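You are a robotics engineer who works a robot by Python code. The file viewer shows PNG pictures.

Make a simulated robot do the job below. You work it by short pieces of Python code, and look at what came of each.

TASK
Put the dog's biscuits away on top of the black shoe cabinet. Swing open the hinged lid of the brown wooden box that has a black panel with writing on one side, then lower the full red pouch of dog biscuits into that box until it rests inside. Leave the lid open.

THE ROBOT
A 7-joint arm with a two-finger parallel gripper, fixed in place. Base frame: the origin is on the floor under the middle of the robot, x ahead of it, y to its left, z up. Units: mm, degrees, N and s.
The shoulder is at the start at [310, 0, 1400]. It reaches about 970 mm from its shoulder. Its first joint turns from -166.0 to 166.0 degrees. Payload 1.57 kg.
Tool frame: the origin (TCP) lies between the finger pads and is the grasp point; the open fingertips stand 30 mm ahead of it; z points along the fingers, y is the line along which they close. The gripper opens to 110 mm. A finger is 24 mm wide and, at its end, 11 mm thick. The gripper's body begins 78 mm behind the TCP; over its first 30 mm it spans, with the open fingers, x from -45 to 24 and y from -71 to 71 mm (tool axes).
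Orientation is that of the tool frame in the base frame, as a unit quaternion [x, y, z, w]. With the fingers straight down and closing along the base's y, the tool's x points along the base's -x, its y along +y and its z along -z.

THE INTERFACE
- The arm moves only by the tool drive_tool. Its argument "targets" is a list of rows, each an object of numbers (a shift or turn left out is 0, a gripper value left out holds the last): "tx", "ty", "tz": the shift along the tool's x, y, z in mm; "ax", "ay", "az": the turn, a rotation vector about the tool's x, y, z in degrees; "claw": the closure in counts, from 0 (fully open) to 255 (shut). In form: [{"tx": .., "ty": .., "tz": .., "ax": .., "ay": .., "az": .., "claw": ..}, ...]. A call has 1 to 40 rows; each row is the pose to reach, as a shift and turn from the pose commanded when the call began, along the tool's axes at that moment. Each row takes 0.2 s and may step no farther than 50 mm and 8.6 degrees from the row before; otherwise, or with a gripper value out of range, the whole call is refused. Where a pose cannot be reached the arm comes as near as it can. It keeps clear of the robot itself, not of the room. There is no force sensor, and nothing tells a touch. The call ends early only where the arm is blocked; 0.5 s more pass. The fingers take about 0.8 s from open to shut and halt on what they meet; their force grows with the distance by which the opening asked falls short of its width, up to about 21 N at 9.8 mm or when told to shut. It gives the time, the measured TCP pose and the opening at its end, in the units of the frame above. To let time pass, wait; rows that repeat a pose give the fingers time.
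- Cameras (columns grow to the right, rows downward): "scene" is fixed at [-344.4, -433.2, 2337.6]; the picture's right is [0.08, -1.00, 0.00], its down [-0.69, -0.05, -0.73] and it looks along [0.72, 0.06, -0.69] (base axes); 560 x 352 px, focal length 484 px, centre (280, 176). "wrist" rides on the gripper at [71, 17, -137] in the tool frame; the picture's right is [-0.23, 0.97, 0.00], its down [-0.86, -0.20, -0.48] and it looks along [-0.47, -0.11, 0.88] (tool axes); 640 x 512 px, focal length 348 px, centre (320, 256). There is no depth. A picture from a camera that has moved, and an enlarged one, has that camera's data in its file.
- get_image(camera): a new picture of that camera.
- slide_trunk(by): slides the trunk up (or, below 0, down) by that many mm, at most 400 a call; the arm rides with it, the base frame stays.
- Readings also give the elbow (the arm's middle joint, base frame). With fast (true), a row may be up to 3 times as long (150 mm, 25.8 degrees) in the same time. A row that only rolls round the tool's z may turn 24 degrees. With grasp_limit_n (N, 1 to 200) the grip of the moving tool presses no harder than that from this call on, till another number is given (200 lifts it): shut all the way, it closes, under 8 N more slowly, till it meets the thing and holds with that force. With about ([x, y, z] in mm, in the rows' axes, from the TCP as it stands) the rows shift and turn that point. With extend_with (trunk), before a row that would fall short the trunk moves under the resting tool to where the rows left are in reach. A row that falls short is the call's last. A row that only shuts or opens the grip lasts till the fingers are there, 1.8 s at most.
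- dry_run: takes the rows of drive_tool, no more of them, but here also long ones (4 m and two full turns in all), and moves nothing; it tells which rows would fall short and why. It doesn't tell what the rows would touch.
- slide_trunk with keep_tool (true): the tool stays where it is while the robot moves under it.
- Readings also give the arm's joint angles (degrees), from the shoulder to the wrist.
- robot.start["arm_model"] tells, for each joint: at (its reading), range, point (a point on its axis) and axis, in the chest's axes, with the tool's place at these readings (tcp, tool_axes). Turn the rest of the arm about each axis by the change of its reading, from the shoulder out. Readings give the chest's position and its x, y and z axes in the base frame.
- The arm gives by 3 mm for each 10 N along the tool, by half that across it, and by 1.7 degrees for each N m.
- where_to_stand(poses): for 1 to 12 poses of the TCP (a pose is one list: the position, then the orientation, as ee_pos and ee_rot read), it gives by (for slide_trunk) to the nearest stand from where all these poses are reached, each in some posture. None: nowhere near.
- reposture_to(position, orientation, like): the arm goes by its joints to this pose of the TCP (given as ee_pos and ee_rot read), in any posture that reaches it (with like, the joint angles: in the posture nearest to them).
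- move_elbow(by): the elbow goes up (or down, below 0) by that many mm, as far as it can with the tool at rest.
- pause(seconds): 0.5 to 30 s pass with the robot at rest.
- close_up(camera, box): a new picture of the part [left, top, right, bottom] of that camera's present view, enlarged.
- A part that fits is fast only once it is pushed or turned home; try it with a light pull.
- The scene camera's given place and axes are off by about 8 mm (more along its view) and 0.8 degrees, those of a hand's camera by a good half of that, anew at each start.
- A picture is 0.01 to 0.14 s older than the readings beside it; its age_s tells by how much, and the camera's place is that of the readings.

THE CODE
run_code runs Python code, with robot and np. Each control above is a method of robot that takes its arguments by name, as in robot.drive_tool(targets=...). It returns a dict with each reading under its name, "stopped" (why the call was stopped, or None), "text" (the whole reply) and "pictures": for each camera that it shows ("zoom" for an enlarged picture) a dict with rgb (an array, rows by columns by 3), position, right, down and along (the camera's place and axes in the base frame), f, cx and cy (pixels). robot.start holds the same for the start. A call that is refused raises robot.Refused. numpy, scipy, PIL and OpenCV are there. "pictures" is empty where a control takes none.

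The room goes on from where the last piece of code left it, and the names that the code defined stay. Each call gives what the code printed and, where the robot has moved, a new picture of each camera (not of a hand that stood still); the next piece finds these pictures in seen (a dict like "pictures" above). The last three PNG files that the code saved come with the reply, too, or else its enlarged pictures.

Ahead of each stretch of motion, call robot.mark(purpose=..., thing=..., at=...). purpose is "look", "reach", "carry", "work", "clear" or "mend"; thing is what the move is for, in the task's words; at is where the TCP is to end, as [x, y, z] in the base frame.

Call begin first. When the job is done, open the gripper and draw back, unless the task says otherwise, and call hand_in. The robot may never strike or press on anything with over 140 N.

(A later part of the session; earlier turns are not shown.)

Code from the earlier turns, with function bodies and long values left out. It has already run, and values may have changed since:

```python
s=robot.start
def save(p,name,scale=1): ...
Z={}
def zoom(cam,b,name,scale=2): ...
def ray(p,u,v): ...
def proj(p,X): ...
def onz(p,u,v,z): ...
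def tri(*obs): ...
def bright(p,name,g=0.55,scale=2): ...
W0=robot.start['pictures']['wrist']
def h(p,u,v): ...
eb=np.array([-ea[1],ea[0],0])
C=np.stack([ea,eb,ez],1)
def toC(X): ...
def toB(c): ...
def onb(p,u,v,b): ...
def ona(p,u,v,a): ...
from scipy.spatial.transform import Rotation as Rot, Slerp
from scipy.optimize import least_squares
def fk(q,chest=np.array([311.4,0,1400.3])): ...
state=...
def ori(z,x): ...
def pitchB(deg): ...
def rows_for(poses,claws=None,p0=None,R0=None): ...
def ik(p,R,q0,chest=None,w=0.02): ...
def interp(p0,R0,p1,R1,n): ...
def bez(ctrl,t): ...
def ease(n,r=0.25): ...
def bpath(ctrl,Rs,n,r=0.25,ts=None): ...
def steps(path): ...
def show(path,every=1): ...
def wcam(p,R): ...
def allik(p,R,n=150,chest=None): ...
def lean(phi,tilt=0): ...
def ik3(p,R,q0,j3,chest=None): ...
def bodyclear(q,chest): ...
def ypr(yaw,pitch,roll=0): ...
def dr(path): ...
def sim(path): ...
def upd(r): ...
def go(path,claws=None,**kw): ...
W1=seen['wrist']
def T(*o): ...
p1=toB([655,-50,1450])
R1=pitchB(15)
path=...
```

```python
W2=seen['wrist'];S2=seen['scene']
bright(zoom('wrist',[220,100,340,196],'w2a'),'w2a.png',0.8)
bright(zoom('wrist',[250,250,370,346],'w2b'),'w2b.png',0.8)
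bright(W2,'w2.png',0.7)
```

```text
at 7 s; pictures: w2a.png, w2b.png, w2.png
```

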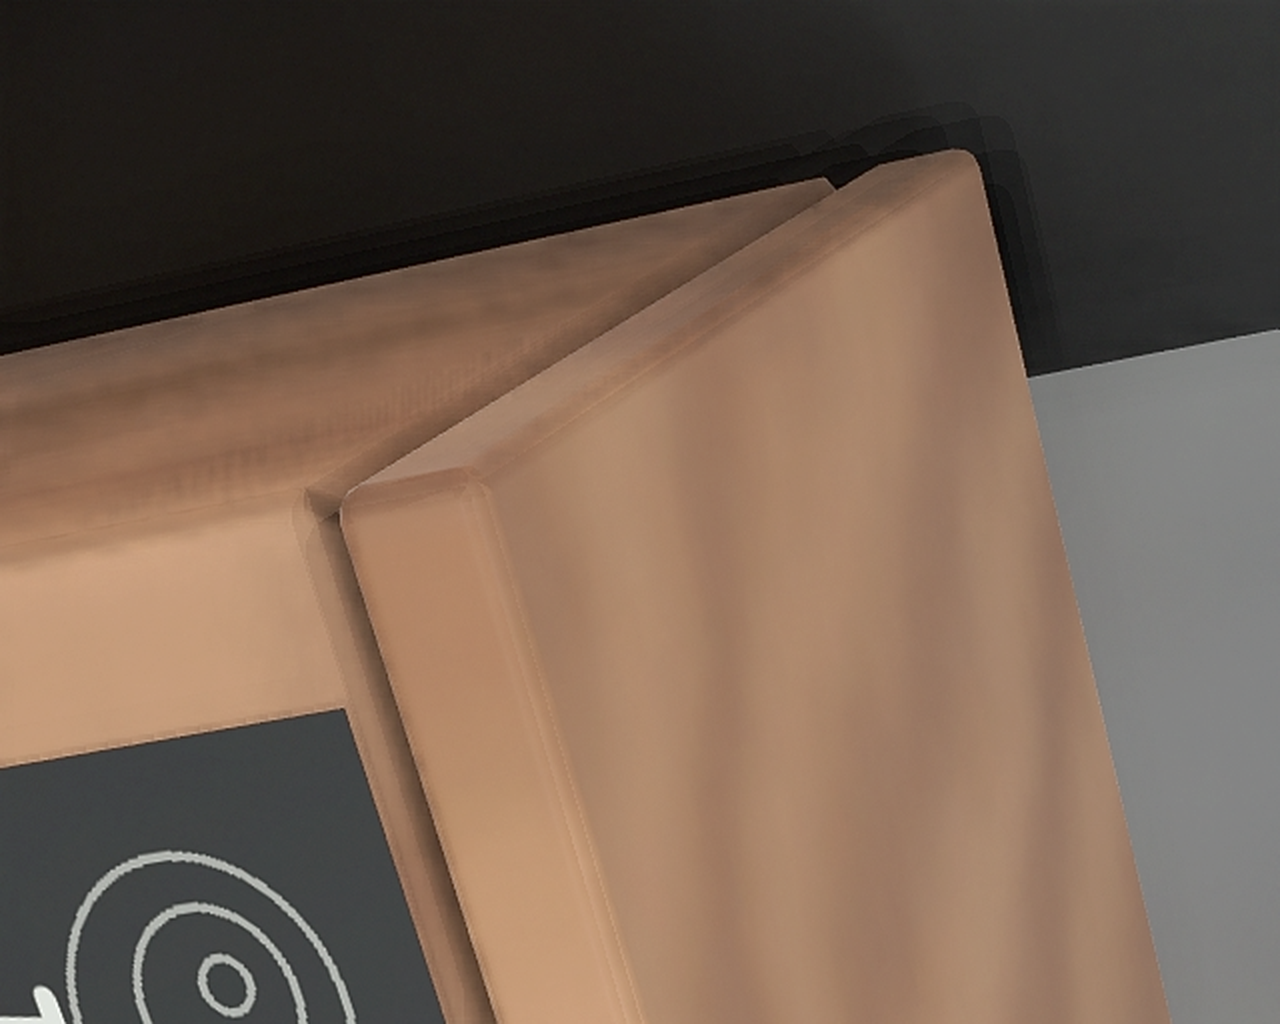

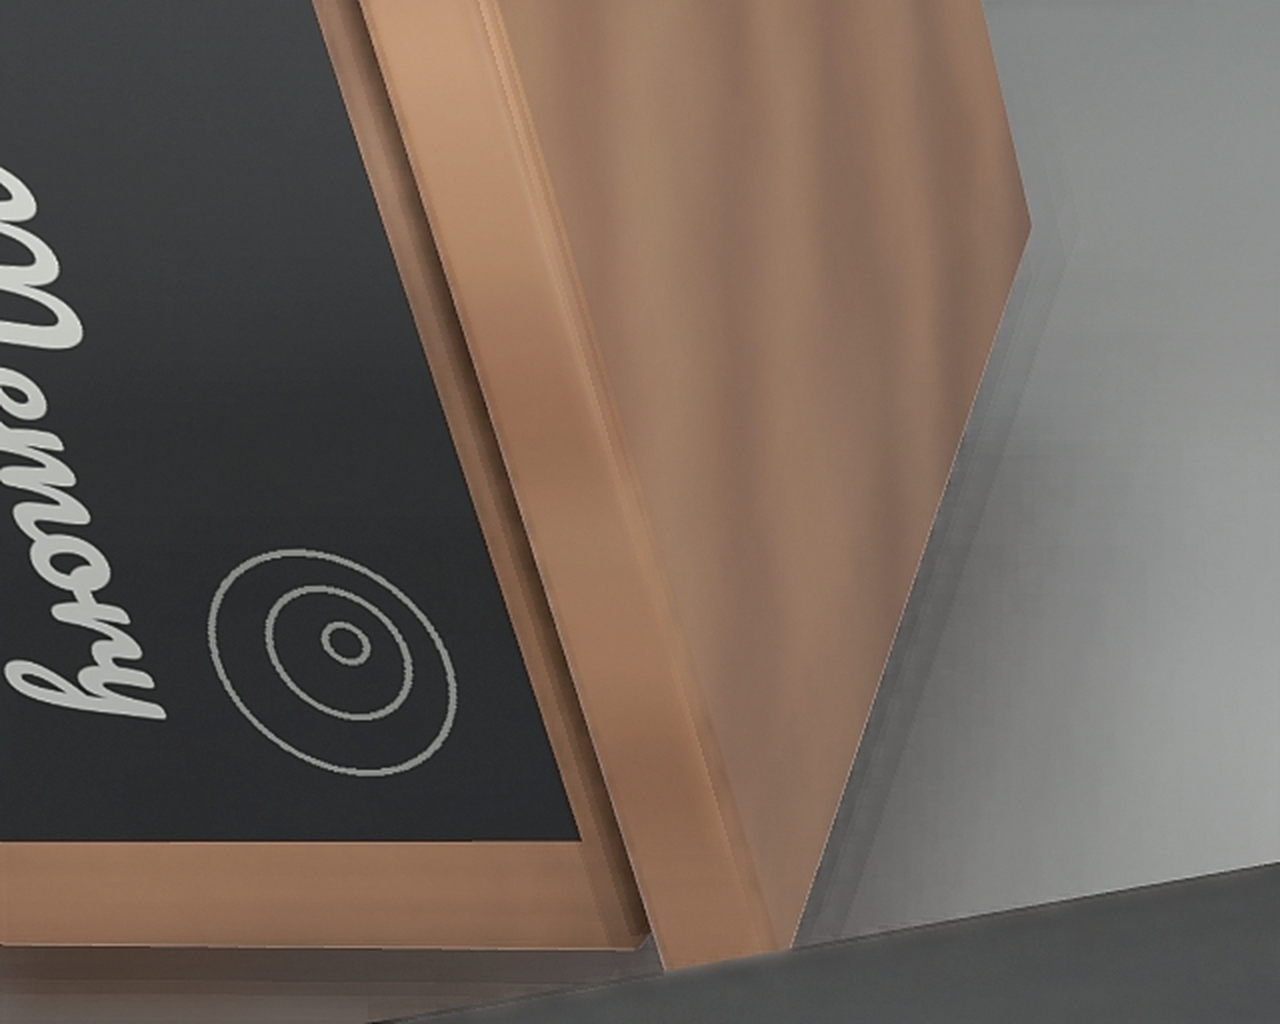

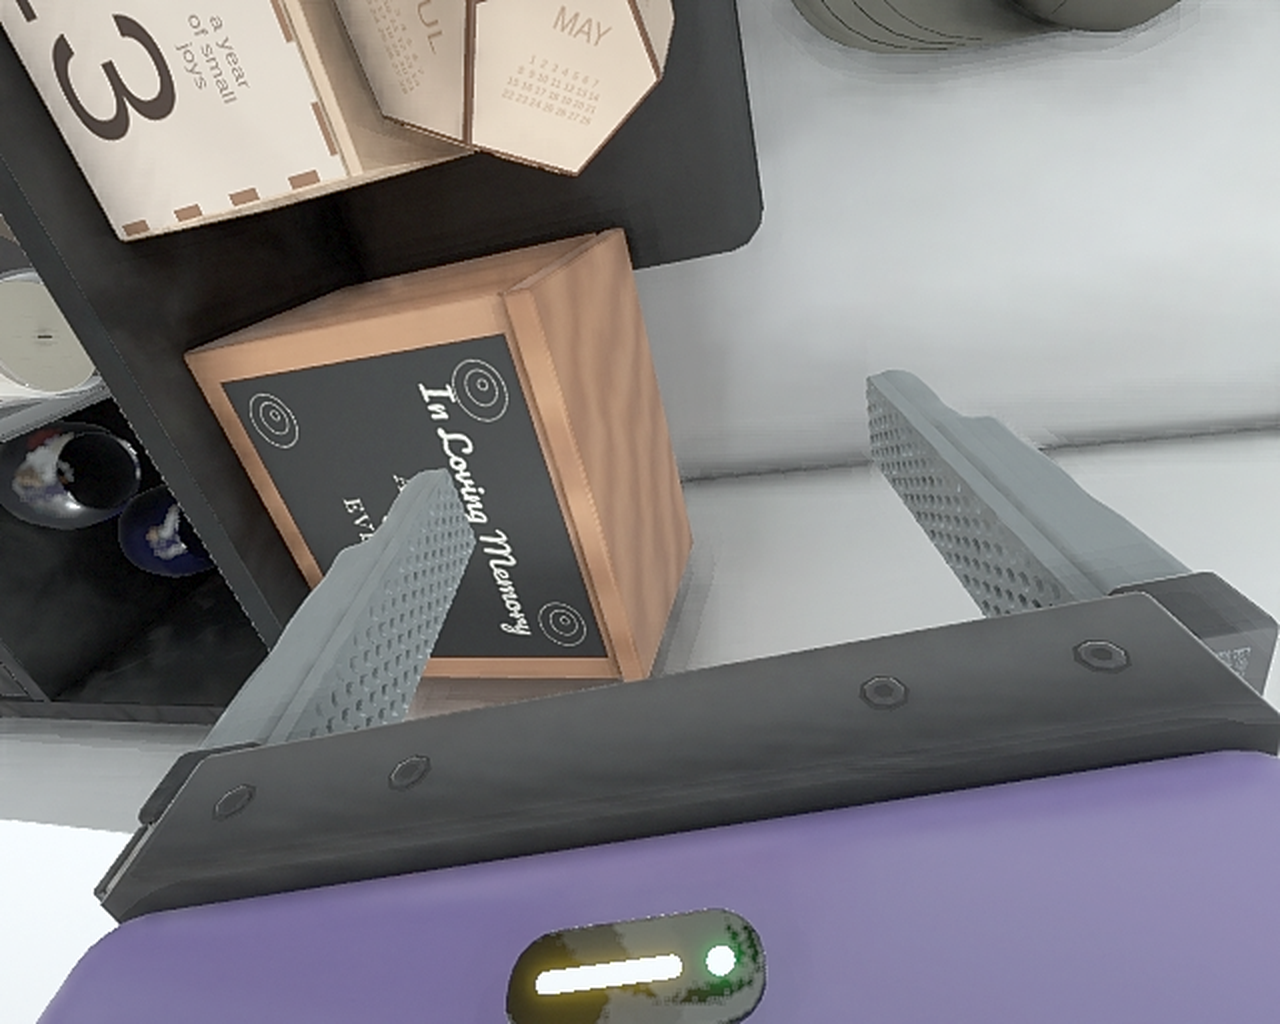

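```python
bright(zoom('wrist',[160,215,270,303],'fl'),'fl.png',0.8)
bright(zoom('wrist',[410,165,520,253],'fr'),'fr.png',0.8)
bright(zoom('scene',[280,195,373,270],'s2'),'s2.png',0.7)
for sg in (-1,1):
    for x in (12,-12):
        X=state['p']+state['R']@np.array([x,sg*55,30.])
        print(sg,x,2*proj(Z['fl' if sg<0 else 'fr'],X),2*proj(Z['s2'],X))
```

```text
-1 12 [634.6 126.2] [685.5 485.6]
-1 -12 [818.7 576.4] [751.7 541.4]
1 12 [184.8 165.5] [799.6 161.3]
1 -12 [229.6 678.1] [870.7 216.3]
at 7 s; pictures: fl.png, fr.png, s2.png
```

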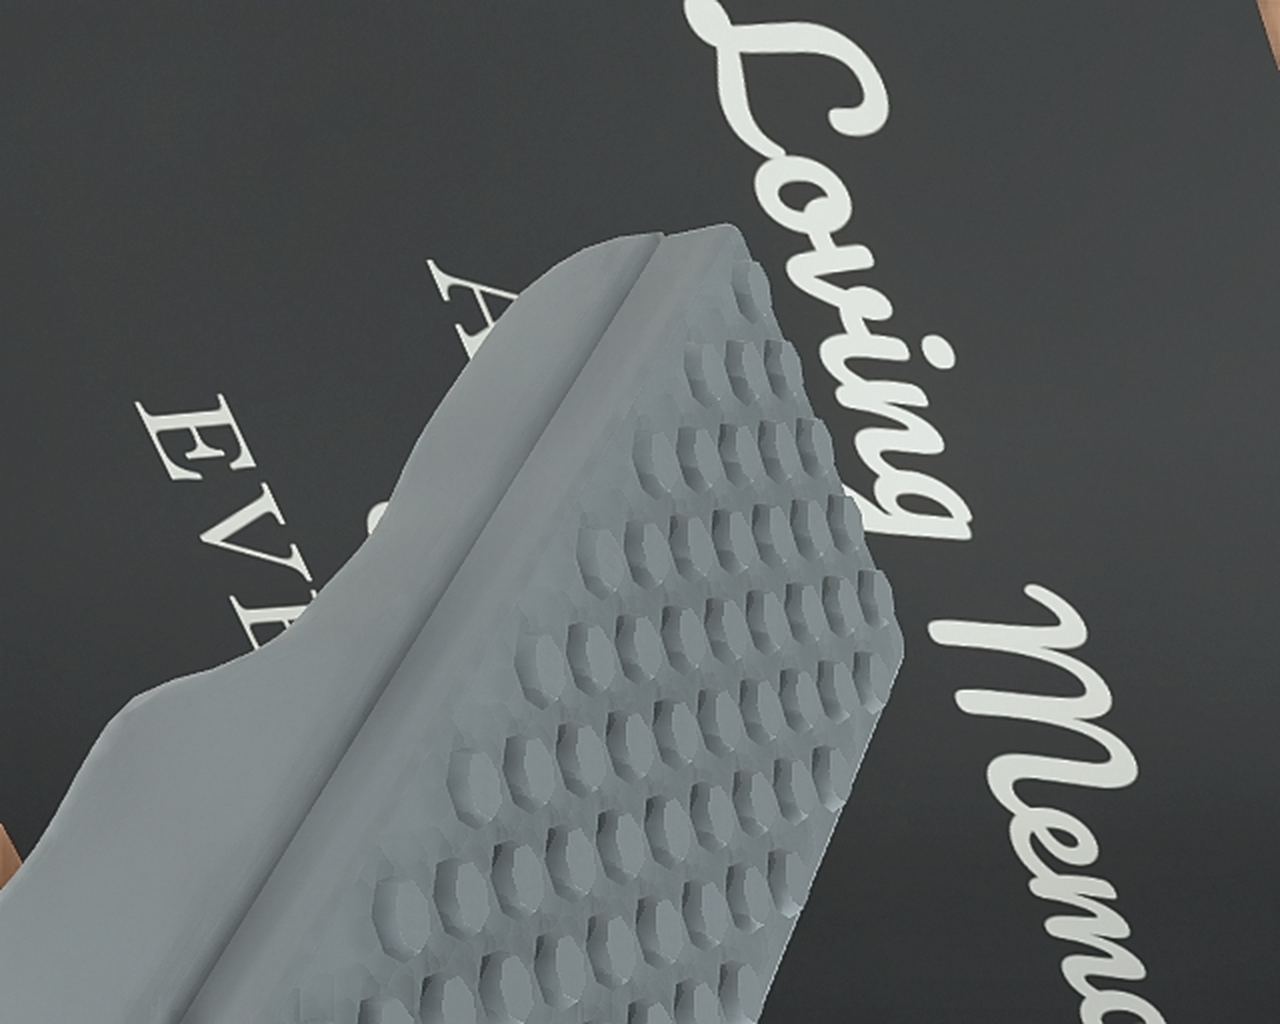

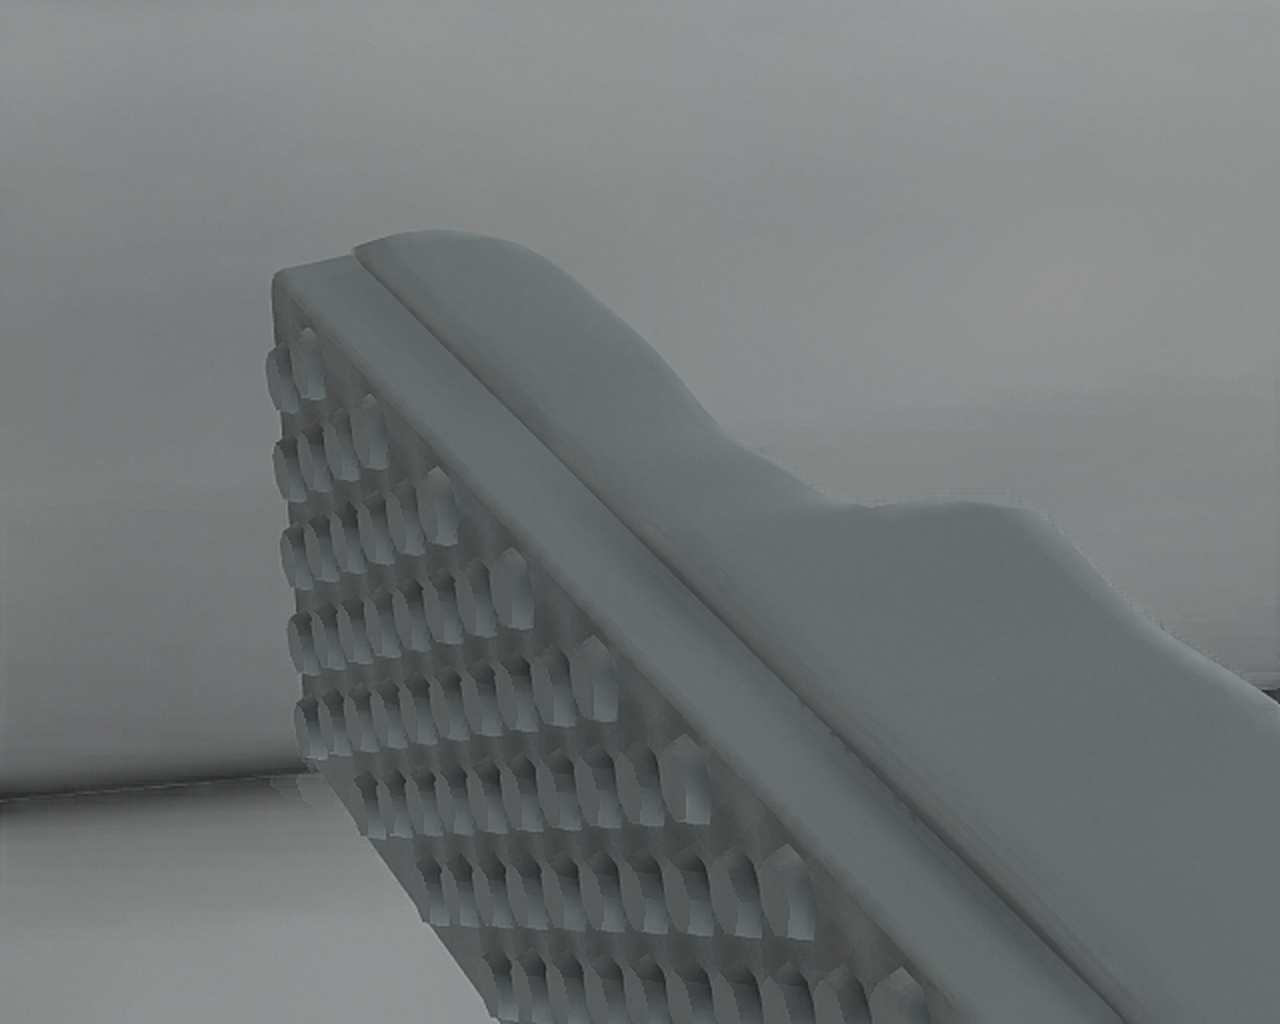

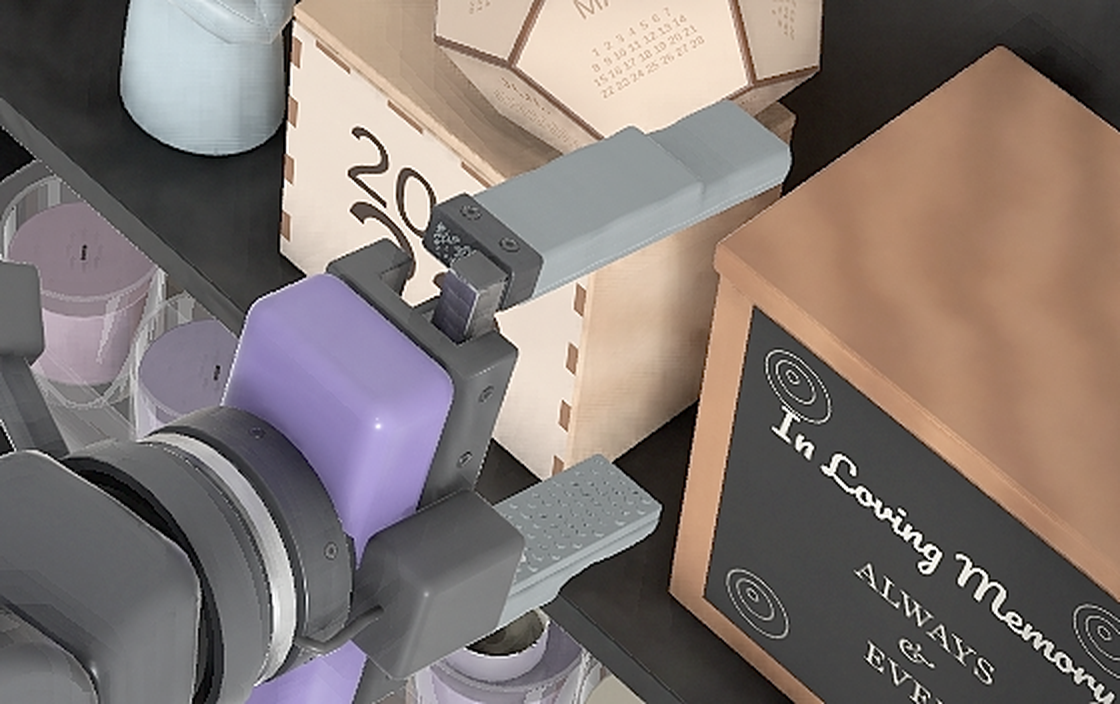

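```python
def cpx(p,u,v):  # normalized coords of a 2x-saved picture pixel
    return np.array([(u/2-p['cx'])/p['f'],(v/2-p['cy'])/p['f']])
def camR(p): return np.stack([p['right'],p['down'],p['along']],1).astype(float)
def isscene(p): return abs(p['position'][2]-2337.6)<1
def corr(p,x):
    k=x[0:6] if isscene(p) else x[6:12]
    R=camR(p);return np.array(p['position'])+R@k[:3],R@Rot.from_rotvec(k[3:],degrees=True).as_matrix()
def cproj(p,x,X):
    o,R=corr(p,x);d=(np.asarray(X)-o)@R;return d[...,:2]/d[...,2:]
P2,R2=state['p'].copy(),state['R'].copy()
P0,R0=np.array(s['ee_pos']),Rot.from_quat(s['ee_rot']).as_matrix()
known=[(Z['fl'],737,224,P2+R2@[12,-55.6,30],.0025),(Z['fl'],905,655,P2+R2@[-12,-55.6,30],.0025),(Z['fr'],272,270,P2+R2@[12,55.6,30],.0025),(Z['fr'],313,765,P2+R2@[-12,55.6,30],.0025),
 (Z['s2'],601,453,P2+R2@[12,-55.6,30],.0005),(Z['s2'],662,507,P2+R2@[-12,-55.6,30],.0005),(Z['g'],255,241,P0+R0@[12,60,30],.0025),(Z['g'],335,244,P0+R0@[12,-60,30],.0025)]
free={
 'pouchL':[(Z['w1p'],1120,371),(Z['a'],597,85)],'pouchR':[(Z['w1p'],493,958),(Z['a'],802,236)],
 'cabFL':[(W1,698,14),(W0,232,575)],'cabBL':[(W1,750,319),(W0,97,888),(Z['a'],594,177)],
 'calFLb':[(W1,106,549),(Z['s2'],280,249)],'calFRb':[(W2,122,240),(Z['d'],256,408)],
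 'dod1':[(W2,470,145),(Z['d'],298,152)],'dod2':[(W2,578,172),(Z['d'],403,97)],
 'shelf':[(W0,351,417),(Z['b'],241,75)],'hl':[(W0,231,121),(Z['b'],448,585)],'hr':[(W0,130,62),(Z['b'],522,665)],'dl':[(W0,470,295),(Z['b'],272,350)],
 'lab1':[(Z['w1p'],418,676),(Z['a'],764,288)],'lab2':[(Z['w1p'],843,330),(Z['a'],628,182)],
 'panTL':[(Z['w2a'],344,708),(Z['s2'],753,305)],'swTL':[(Z['w2a'],227,985),(Z['s2'],794,378)],'swTR':[(Z['w2b'],345,643),(Z['d'],666,515)],
 'swBL':[(W2,275,416),(Z['s2'],754,595)],'panBL':[(W2,221,382),(Z['s2'],706,596)],'boxFLb':[(W2,184,354),(Z['s2'],669,591)],
 'lidBL':[(Z['w2a'],970,150),(Z['s2'],1001,45)],'lidFL':[(Z['w2a'],480,475),(Z['s2'],718,243)]}
samez=[('swTL','swTR',.3),('lidBL','lidFL',.7),('boxFLb','calFRb',.7),('calFLb','calFRb',.7),('cabBL','calFRb',1),('cabFL','cabBL',1),('hl','hr',2)]
vert=[('panTL','panBL',.5)]
def bundle():
    names=list(free);X0=np.array([tri(*[h(*o) for o in free[n][:2]])[0] for n in names])
    def res(v):
        x=v[:12];X=dict(zip(names,v[12:].reshape(-1,3)));r=[x[:3]/np.array([6,6,10]),x[3:6]/.6,x[6:9]/4,x[9:12]/.4]
        for p,u,w,K,sg in known: r.append((cproj(p,x,K)-cpx(p,u,w))/sg)
        for n in names:
            for p,u,w in free[n]:
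                r.append((cproj(p,x,X[n])-cpx(p,u,w))/np.hypot(1.0/p['f'],0.0003 if isscene(p) else 0.0012))
        for a,b,sg in samez: r.append([(X[a][2]-X[b][2])/sg])
        for a,b,sg in vert: r.append((X[a][:2]-X[b][:2])/sg)
        return np.concatenate(r)
    r=least_squares(res,np.r_[np.zeros(12),X0.ravel()],loss='soft_l1',f_scale=1.5)
    x=r.x[:12];X=dict(zip(names,r.x[12:].reshape(-1,3)))
    print('cost',r.cost,'cam',np.round(x,2).tolist())
    for p,u,w,K,sg in known: print('known',((cproj(p,x,K)-cpx(p,u,w))*1000).round(1),end=' ')
    print()
    for n in names: print(n,toC(X[n]),[np.round(np.linalg.norm(cproj(p,x,X[n])-cpx(p,u,w))*1000,1).item() for p,u,w in free[n]])
    return x,X
cx_,XP=bundle()
```

```text
cost 31.92881543148681 cam [13.61, -5.47, -3.5, -0.74, 0.3, -0.68, -4.03, -2.2, -3.81, 0.47, -0.05, -0.26]
known [ 1. -3.] known [ 1.9 -1.1] known [-0.2  0.8] known [-0.9  1.4] known [-0.5 -0.2] known [0.3 0.3] known [ 0.3 -0.9] known [-0.2  1. ] 
pouchL [ 158.7  148.5 1426.4] [0.5, 0.4]
pouchR [ 298.   147.9 1426.8] [0.0, 0.0]
cabFL [  11.7    5.5 1226.4] [22.4, 12.5]
cabBL [  13.   262.7 1228.5] [3.2, 7.1, 0.4]
calFLb [ 438.9   41.3 1229.6] [1.6, 0.2]
calFRb [ 567.9   42.5 1229.3] [0.6, 0.1]
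dod1 [ 568.1   47.2 1382.4] [1.1, 0.3]
dod2 [ 584.2   83.8 1402.3] [1.6, 0.4]
shelf [  30.    15.4 1013.6] [0.2, 0.1]
hl [358.9 -13.  576. ] [3.0, 0.8]
hr [469.5 -11.6 576.6] [1.7, 0.6]
dl [ 37.4  10.3 596.2] [0.1, 0.0]
lab1 [ 277.3  146.  1382.4] [1.3, 1.6]
lab2 [ 185.1  144.9 1388.3] [0.1, 0.1]
panTL [ 627.2   41.6 1376.5] [0.2, 0.2]
swTL [ 644.7   42.2 1360.7] [0.4, 0.2]
swTR [ 757.8   43.1 1360.6] [0.5, 0.8]
swBL [ 644.8   41.5 1260.9] [0.5, 0.1]
panBL [ 627.3   41.7 1241.9] [0.2, 0.2]
boxFLb [ 613.5   42.4 1229.4] [0.9, 0.1]
lidBL [ 613.   155.4 1392. ] [0.3, 0.1]
lidFL [ 613.8   39.  1392.2] [0.2, 0.2]
at 7 s; pictures: none, as the robot has not moved
```

```python
free['cabFL']=[(W1,698,14),(W0,221,591)]
cx_,XP=bundle()
def cray(p,u,v):
    o,R=corr(p,cx_);d=R@np.r_[cpx(p,u,v),1];return toC(o),(d/np.linalg.norm(d))@C
def hit(p,u,v,ax,val):
    o,d=cray(p,u,v);return o+d*(val-o[ax])/d[ax]
def cp(p,Xc):
    n=cproj(p,cx_,toB(Xc));return 2*(n*p['f']+[p['cx'],p['cy']])
bf=toC(XP['panTL'])[1]
A=Z['w2a'];B=Z['w2b']
print('cam',cray(A,0,0)[0])
print('body top FL',hit(A,305,490,1,bf+.5),'chamfer start',hit(A,330,620,1,bf),hit(A,455,1020,1,bf),hit(B,635,947,1,bf),hit(B,652,935,1,bf+2))
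print('panel TR',hit(B,581,840,1,bf))
for db in (0,-1,-2,-3,-4):
    print(db,'lid bottom',hit(A,341,520,1,bf+db),hit(A,497,1023,1,bf+db),hit(B,359,0,1,bf+db),hit(B,665,970,1,bf+db),'scene',hit(Z['e'],277,430,1,bf+db),hit(Z['e'],604,692,1,bf+db))
zt=toC(XP['lidBL'])[2]
print('lid BR',hit(B,1031,226,2,zt),'right edge',hit(B,790,948,2,zt),'BL',hit(A,975,155,2,zt))
print('body BL top',hit(A,824,177,0,614),'lid BL bottom',hit(A,879,164,0,612.5), 'body BL bot',hit(W2,358,283,2,1229.4))
print('corner of walls',hit(W2,683,482,1,265),hit(W2,1279,427,1,265),'cab right end',hit(W2,200,705,1,10),hit(W2,0,700,1,10),'wall edge',hit(W2,0,818,0,850),hit(W2,135,833,0,850))
print('black',hit(W2,760,235,1,240),hit(W2,735,0,1,240))
```

```text
cost 17.64837487951698 cam [13.15, -4.77, -3.62, -0.7, 0.33, -0.64, -4.18, -2.86, -3.78, 0.28, -0.01, -0.16]
known [ 0.7 -2.3] known [ 1.9 -0.6] known [-0.3  0.5] known [-1.  1.] known [-0.5 -0.2] known [0.2 0.3] known [-0.  -0.4] known [-0.5  1.4] 
pouchL [ 159.2  148.7 1427. ] [0.5, 0.5]
pouchR [ 298.4  148.1 1427.2] [0.1, 0.1]
cabFL [  12.5   12.9 1227.4] [4.2, 5.2]
cabBL [  13.1  263.5 1229. ] [1.9, 6.0, 0.5]
calFLb [ 439.    41.5 1229.9] [0.9, 0.2]
calFRb [ 568.2   42.6 1229.7] [1.1, 0.3]
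dod1 [ 568.4   47.1 1382.7] [1.1, 0.3]
dod2 [ 584.6   83.7 1402.6] [1.4, 0.3]
shelf [  29.3   16.2 1013.2] [0.2, 0.1]
hl [357.4 -11.6 573.6] [3.0, 0.8]
hr [468.1 -10.3 574.1] [1.9, 0.6]
dl [ 35.5  12.1 594.3] [0.2, 0.1]
lab1 [ 277.6  146.3 1382.8] [1.3, 1.7]
lab2 [ 185.5  145.2 1388.9] [0.1, 0.1]
panTL [ 627.3   41.6 1376.7] [0.2, 0.2]
swTL [ 644.9   42.2 1360.8] [0.5, 0.2]
swTR [ 758.    42.8 1360.7] [0.5, 0.7]
swBL [ 644.9   41.4 1261.2] [0.3, 0.0]
panBL [ 627.4   41.6 1242.3] [0.3, 0.2]
boxFLb [ 613.7   42.3 1229.8] [1.3, 0.2]
lidBL [ 613.5  155.1 1392.3] [0.3, 0.1]
lidFL [ 613.9   38.9 1392.4] [0.1, 0.1]
cam [ 578.3 -182.2 1497.6]
body top FL [ 613.3   42.1 1378.6] chamfer start [ 621.6   41.6 1377.8] [ 649.5   41.6 1377.6] [ 790.7   41.6 1379. ] [ 791.2   43.6 1379.8]
panel TR [ 778.5   41.6 1377.1]
0 lid bottom [ 615.5   41.6 1380.7] [ 650.1   41.6 1380.7] [ 696.1   41.6 1380.8] [ 793.4   41.6 1381.1] scene [ 611.7   41.6 1377.9] [ 700.6   41.6 1379.7]
-1 lid bottom [ 615.3   40.6 1381.3] [ 649.8   40.6 1381.2] [ 695.6   40.6 1381.3] [ 792.4   40.6 1381.6] scene [ 612.4   40.6 1379.3] [ 701.2   40.6 1381.2]
-2 lid bottom [ 615.2   39.6 1381.8] [ 649.5   39.6 1381.7] [ 695.    39.6 1381.8] [ 791.5   39.6 1382.1] scene [ 613.2   39.6 1380.8] [ 701.9   39.6 1382.7]
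-3 lid bottom [ 615.    38.6 1382.3] [ 649.2   38.6 1382.2] [ 694.5   38.6 1382.4] [ 790.5   38.6 1382.6] scene [ 614.    38.6 1382.2] [ 702.5   38.6 1384.1]
-4 lid bottom [ 614.8   37.6 1382.8] [ 648.9   37.6 1382.7] [ 694.    37.6 1382.9] [ 789.5   37.6 1383.2] scene [ 614.7   37.6 1383.7] [ 703.1   37.6 1385.6]
lid BR [ 792.2  157.1 1392.3] right edge [ 792.4   43.4 1392.3] BL [ 614.1  155.9 1392.3]
body BL top [ 614.   162.8 1375.5] lid BL bottom [ 612.5  149.2 1385.6] body BL bot [ 613.9  167.7 1229.4]
corner of walls [ 806.6  265.  1361.2] [ 804.3  265.  1719. ] cab right end [ 782.6   10.  1155. ] [783.2  10.  992. ] wall edge [850.  -22.5 975.5] [ 850.   -22.3 1092.3]
black [ 641.4  240.  1444.7] [ 531.   240.  1448.1]
at 7 s; pictures: none, as the robot has not moved
```

```python
G=40.;CL=255*(1-G/110)
def tip_pose(a,b,z,pitch,g=None):
    g=G if g is None else g
    R=pitchB(pitch);return toB([a,b,z])-R@np.array([0,-g/2,30.]),R
def tipnow(): return toC(state['p']+state['R']@np.array([0,-state['r']['grip_width']/2,30.]))
p1,R1=tip_pose(692,33,1378.5,17)
path=bpath([state['p'],(state['p']+p1)/2-eb*5,p1],[state['R'],R1],7,r=0.35)
def arc(al,rad=85,H=(157,1381)): return H[0]-rad*np.cos(np.radians(al)),H[1]+rad*np.sin(np.radians(al))
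rest=[tip_pose(692,42,1379,17),tip_pose(692,44,1394,17)]+[tip_pose(692,*arc(al),17+28*al/100) for al in range(20,111,10)]
t=dr(path+rest);print(toC(p1),steps(path),t)
if t.startswith('every'):
    robot.mark(purpose='reach',thing='lid of the brown wooden box',at=p1.tolist())
    r=go(path,[min(CL,CL*(i+1)/4) for i in range(len(path))]);print(tipnow())
```

```text
[ 692.    10.2 1406.4] (np.float64(18.776271234252004), np.float64(0.5107430359629301)) every row is in reach
stopped None t 9.4 tcpC [ 692.8    8.4 1405.9] errC [ 0.8 -1.7 -0.5] 0.44 grip 40.5 q [ 131.7   55.6  -40.6  118.3 -114.7   72.3  -87.2] elbC [ 671.6 -431.9 1210.8] chest [ 310.4   -1.5 1400.1]
[ 692.5   31.1 1377.7]
at 9 s; pictures: scene, wrist
```

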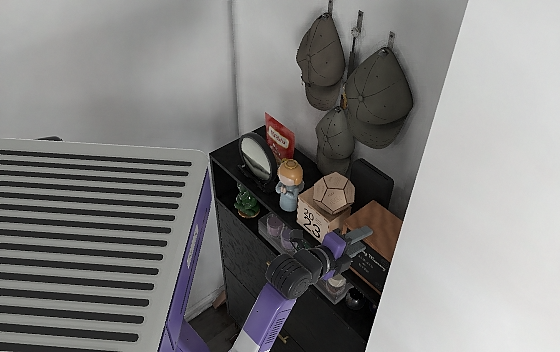

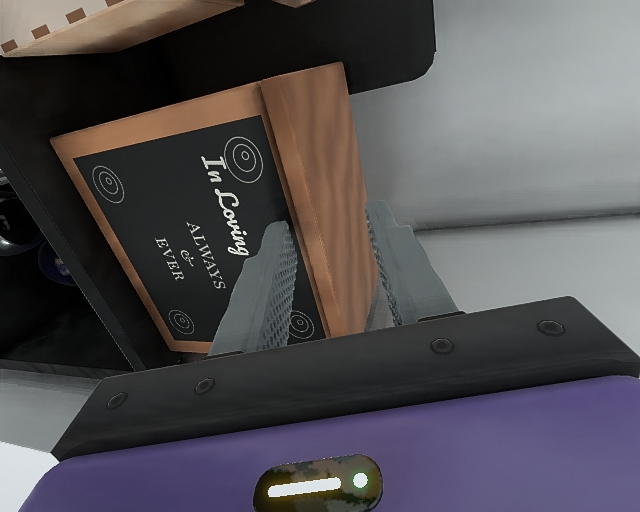

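```python
W3=seen['wrist'];P3,R3=state['p'].copy(),state['R'].copy()
bright(zoom('wrist',[205,60,355,180],'w3a'),'w3a.png',0.8)
bright(zoom('wrist',[225,205,385,345],'w3b'),'w3b.png',0.8)
bright(zoom('scene',[315,215,408,290],'s3'),'s3.png',0.7)
for n in ('panTL','swTL','swTR','lidBL','lidFL'):
    print(n,[cp(Z[k],toC(XP[n])).round() for k in ('w3a','w3b','s3')])
for x in (12,-12):
    X=toC(P3+R3@[x,-20.9,30]);print(X,[cp(Z[k],X).round() for k in ('w3b','s3')])
```

```text
panTL [array([494., 487.]), array([ 332., -643.]), array([425., 117.])]
swTL [array([359., 833.]), array([ 217., -346.]), array([466., 190.])]
swTR [array([ 822., 2245.]), array([614., 864.]), array([781., 449.])]
lidBL [array([1181.,   32.]), array([  921., -1033.]), array([ 672., -142.])]
lidFL [array([657., 169.]), array([ 472., -916.]), array([390.,  56.])]
[ 680.5   30.9 1377.2] [array([497., 149.]), array([541., 253.])]
[ 704.5   31.  1377. ] [array([580., 431.]), array([607., 308.])]
at 9 s; pictures: w3a.png, w3b.png, s3.png
```

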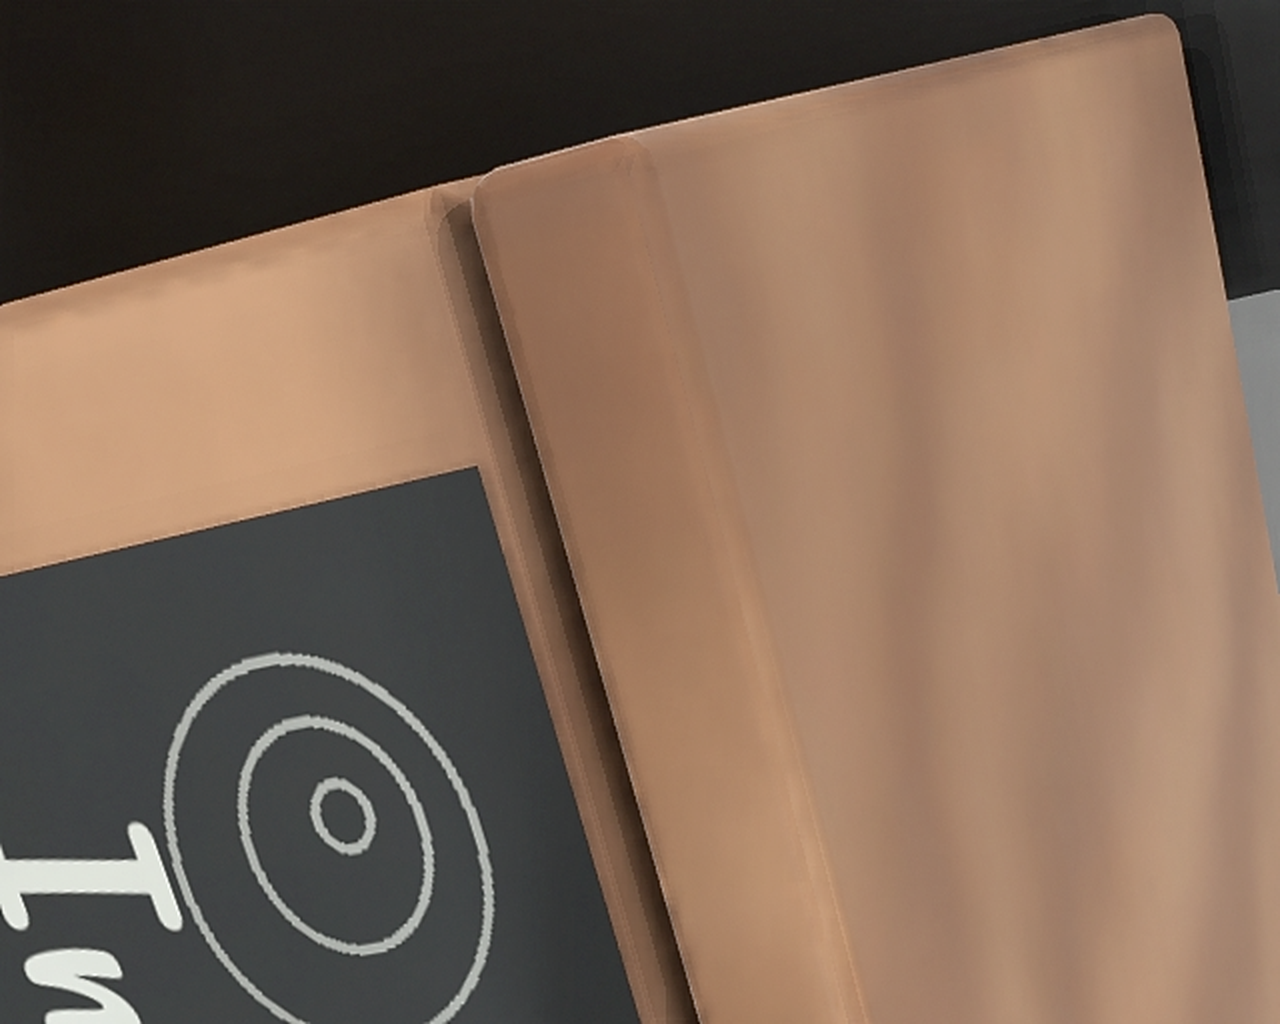

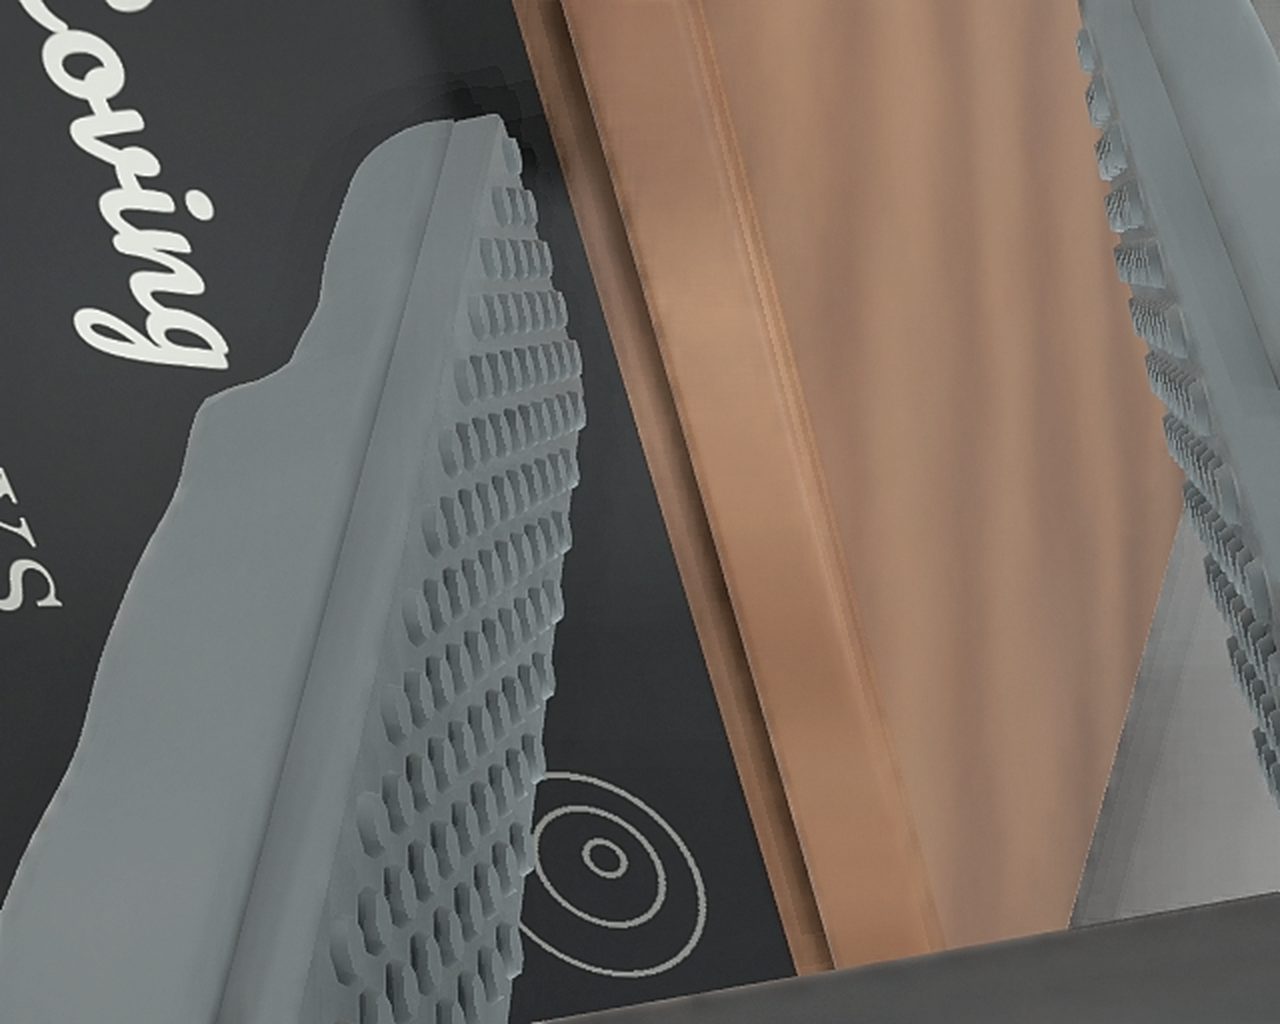

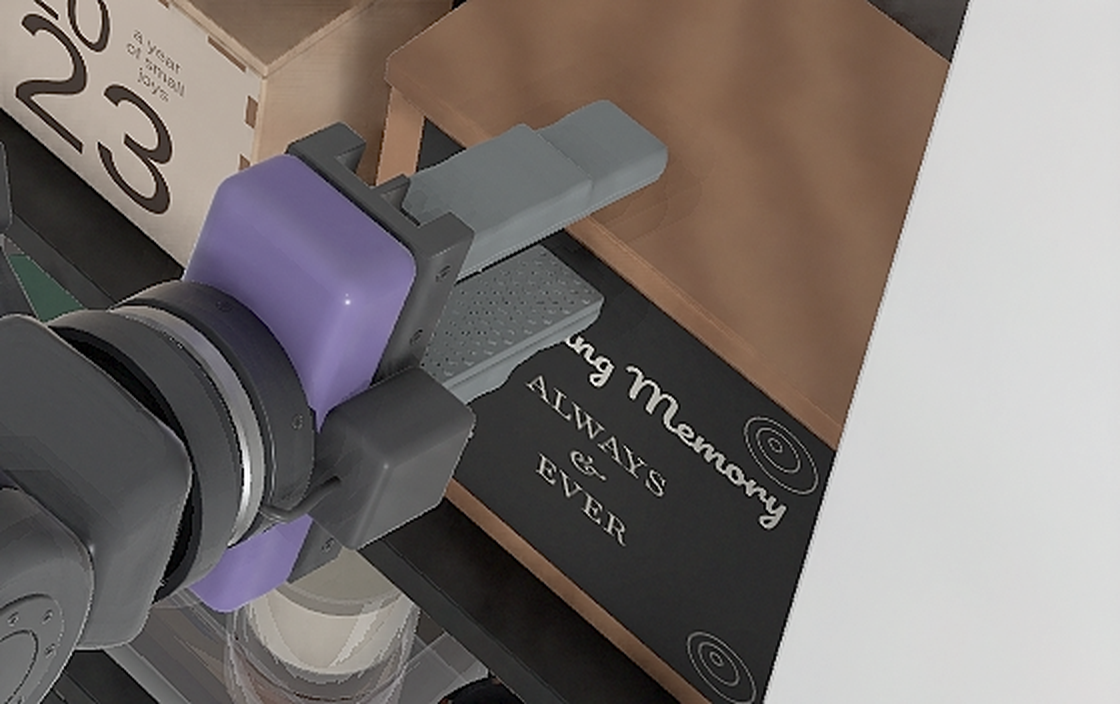

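```python
r=robot.get_image(camera='wrist');print({k:v for k,v in r.items() if k not in('pictures','text')})
Rtc=R0.T@camR(W0);ptc=R0.T@(W0['position']-P0);print(np.round(Rtc,4).tolist(),ptc)
def toolof(p):
    R=camR(p)@Rtc.T;u,_,vt=np.linalg.svd(R);R=u@vt;return p['position']-R@ptc,R
for k,(P,R) in (('fl',(P2,R2)),('w2a',(P2,R2)),('w3a',(P3,R3)),('w3b',(P3,R3))):
    Pn,Rn=toolof(Z[k]);print(k,(Pn-P)@C,Rot.from_matrix(R.T@Rn).as_rotvec(degrees=True).round(2).tolist())
print(toolof(W2)[0]-P2,toolof(W3)[0]-P3)
```

```text
{'stopped': None, 'taken': ''}
[[-0.2306, -0.8566, -0.4615], [0.973, -0.2027, -0.1099], [0.0007, -0.4744, 0.8803]] [  70.2   16.5 -135. ]
fl [ 0.  -3.  -0.2] [-0.06, -0.19, -0.3]
w2a [ 0.  -3.  -0.2] [-0.06, -0.19, -0.3]
w3a [-2.9 -2.6  1.3] [0.12, -0.23, -0.38]
w3b [-2.9 -2.6  1.3] [0.12, -0.23, -0.38]
[-2.1  2.1 -0.2] [0.2 3.9 1.3]
at 9 s; pictures: none, as the robot has not moved
```

```python
ptc=np.array([71.,17,-137])
Rtc=Rot.from_matrix([R0.T@camR(W0),R2.T@camR(W2),R3.T@camR(W3)]).mean().as_matrix();print(np.round(Rtc,4).tolist())
for P,R,W in ((P0,R0,W0),(P2,R2,W2),(P3,R3,W3)):
    Pn,Rn=toolof(W);print((Pn-P)@C,Rot.from_matrix(R.T@Rn).as_rotvec(degrees=True).round(2).tolist())
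def TP(W,v):
    P,R=toolof(W);return P+R@np.array(v,float)
known=[(Z['fl'],737,224,TP(W2,[12,-55.6,30]),.0025),(Z['fl'],905,655,TP(W2,[-12,-55.6,30]),.004),(Z['fr'],272,270,TP(W2,[12,55.6,30]),.0025),(Z['fr'],313,765,TP(W2,[-12,55.6,30]),.004),
 (Z['w3b'],499,115,TP(W3,[12,-20.7,30]),.003),
 (Z['s2'],601,453,TP(W2,[12,-55.6,30]),.0004),(Z['s2'],662,507,TP(W2,[-12,-55.6,30]),.0004),
 (Z['s3'],540,244,TP(W3,[12,-20.7,30]),.0004),(Z['s3'],605,297,TP(W3,[-12,-20.7,30]),.0004),
 (Z['g'],255,241,TP(W0,[12,60,30]),.0025),(Z['g'],335,244,TP(W0,[12,-60,30]),.0025)]
free['panTL'].append((Z['w3a'],479,466));free['swTL'].append((Z['w3a'],343,816));free['swTR']+=[(Z['w3b'],605,858),(Z['s3'],781,454)][:1]
free['lidBL'].append((Z['w3a'],1172,16));free['lidFL'].append((Z['w3a'],640,140))
free['swBL'].append((W3,2*107.5,2*184));free['boxFLb'].append((W3,2*50,2*138));free['panBL'].append((W3,2*73,2*157.5))
cx_,XP=bundle()
bf=toC(XP['panTL'])[1]
for db in (-1,-2,-3,-4):
    print(db,'lid bottom',hit(A,497,1023,1,bf+db),hit(B,359,0,1,bf+db),hit(Z['w3a'],700,1022,1,bf+db),hit(Z['w3b'],684,425,1,bf+db),'scene',hit(Z['e'],604,692,1,bf+db),hit(Z['s3'],700,352,1,bf+db))
print('body top',hit(Z['w3b'],655,425,1,bf+.3),hit(Z['w3b'],668,425,1,bf+1.5),'panel top',hit(Z['w3b'],634,425,1,bf))
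print('tip',toC(TP(W3,[12,-20.7,30])),toC(TP(W3,[-12,-20.7,30])))
```

```text
[[-0.2268, -0.8563, -0.4641], [0.974, -0.1992, -0.1084], [0.0004, -0.4766, 0.8791]]
[ 0.2  0.8 -2.1] [-0.02, 0.14, 0.23]
[ 0.4 -1.1 -1.4] [-0.08, -0.05, -0.08]
[-2.5 -0.8 -0. ] [0.1, -0.09, -0.15]
cost 33.20102082610471 cam [17.89, 0.08, 4.95, -0.6, 0.11, -0.61, -4.18, -0.58, -2.19, 0.71, -0.38, -0.09]
known [-2.4 -1.5] known [-0.4  1.3] known [ 1.5 -2.1] known [1.9 0.3] known [-0.  -2.4] known [-0.1 -0. ] known [0.8 0.5] known [-0.3 -0.1] known [0.2 0.4] known [ 0.2 -1. ] known [-0.2  1. ] 
pouchL [ 161.6  145.7 1425.7] [0.4, 0.3]
pouchR [ 299.4  145.8 1425.5] [0.1, 0.1]
cabFL [  13.9   12.1 1227.7] [5.7, 3.4]
cabBL [  15.9  259.1 1229.1] [4.0, 9.1, 0.3]
calFLb [ 439.4   39.3 1229.7] [1.0, 0.2]
calFRb [ 567.7   40.6 1229.6] [1.4, 0.3]
dod1 [ 568.9   44.7 1382.3] [0.6, 0.2]
dod2 [ 584.8   81.2 1401.8] [2.0, 0.5]
shelf [  32.2   13.5 1016.8] [1.0, 0.4]
hl [359.8 -17.1 586.6] [3.0, 0.8]
hr [469.5 -15.9 587.1] [2.0, 0.7]
dl [ 41.1   6.3 607.1] [1.0, 0.3]
lab1 [ 278.9  143.7 1381.6] [1.2, 1.6]
lab2 [ 187.6  142.2 1387.8] [0.2, 0.2]
panTL [ 627.    39.4 1376. ] [1.2, 0.4, 0.5]
swTL [ 644.4   40.7 1359.6] [2.1, 0.4, 0.6]
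swTR [ 756.4   41.4 1359.4] [0.7, 1.2, 0.9]
swBL [ 644.5   38.7 1260.7] [3.3, 0.5, 6.2]
panBL [ 626.6   39.5 1241.7] [2.2, 0.4, 4.5]
boxFLb [ 612.6   40.6 1229.6] [2.1, 0.4, 2.4]
lidBL [ 612.8  152.4 1391. ] [0.4, 0.4, 0.9]
lidFL [ 613.8   36.9 1391.5] [1.9, 0.2, 1.1]
-1 lid bottom [ 649.5   38.4 1380.6] [ 694.5   38.4 1380.6] [ 659.6   38.4 1380.2] [ 709.6   38.4 1380.4] scene [ 700.8   38.4 1380.3] [ 728.3   38.4 1374. ]
-2 lid bottom [ 649.1   37.4 1381.1] [ 694.    37.4 1381.1] [ 659.3   37.4 1380.7] [ 709.    37.4 1380.9] scene [ 701.4   37.4 1381.8] [ 728.9   37.4 1375.5]
-3 lid bottom [ 648.8   36.4 1381.6] [ 693.5   36.4 1381.7] [ 659.    36.4 1381.2] [ 708.4   36.4 1381.4] scene [ 702.1   36.4 1383.2] [ 729.5   36.4 1376.9]
-4 lid bottom [ 648.5   35.4 1382.2] [ 693.    35.4 1382.2] [ 658.8   35.4 1381.7] [ 707.8   35.4 1381.9] scene [ 702.7   35.4 1384.7] [ 730.1   35.4 1378.4]
body top [ 710.2   39.7 1377.3] [ 710.9   40.9 1377.8] panel top [ 709.9   39.4 1375.6]
tip [ 678.1   30.1 1377.2] [ 702.1   30.2 1377.2]
at 9 s; pictures: none, as the robot has not moved
```

```python
state['p'],state['R']=toolof(W3)
def go(path,claws=None,**kw):
    r=robot.drive_tool(targets=rows_for(path,claws),**kw)
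    upd(r);pm,Rm=state['p'],state['R']
    err=pm-path[-1][0];ang=np.degrees(Rot.from_matrix(Rm.T@path[-1][1]).magnitude())
    print('stopped',r['stopped'],'t',r['time_s'],'tcpC',toC(pm),'errC',err@C,round(ang,2),'grip',r['grip_width'],'q',state['q'],'elbC',toC(r['elbow']),'chest',state['chest'])
    if r['stopped'] or np.linalg.norm(err)>6: print(r['text'])
    else: state['p'],state['R']=path[-1]
    return r
p=state['p'];R=state['R']
path=[(p+C@np.array([0,db,0.3]),R) for db in (4.5,8,10,11)]
robot.mark(purpose='reach',thing='lid of the brown wooden box',at=path[-1][0].tolist())
r=go(path)
bright(zoom('wrist',[225,205,385,345],'w4b'),'w4b.png',0.8)
bright(zoom('wrist',[205,60,355,180],'w4a'),'w4a.png',0.8)
bright(zoom('scene',[315,215,408,290],'s4'),'s4.png',0.7)
```

```text
stopped None t 10.5 tcpC [ 692.2   19.2 1406.3] errC [2.  0.5 0.1] 0.15 grip 40.6 q [ 130.5   56.2  -40.9  117.1 -115.6   71.8  -87. ] elbC [ 675.3 -423.5 1212.2] chest [ 310.3   -1.4 1400.1]
at 11 s; pictures: scene, wrist, w4b.png, w4a.png, s4.png
```

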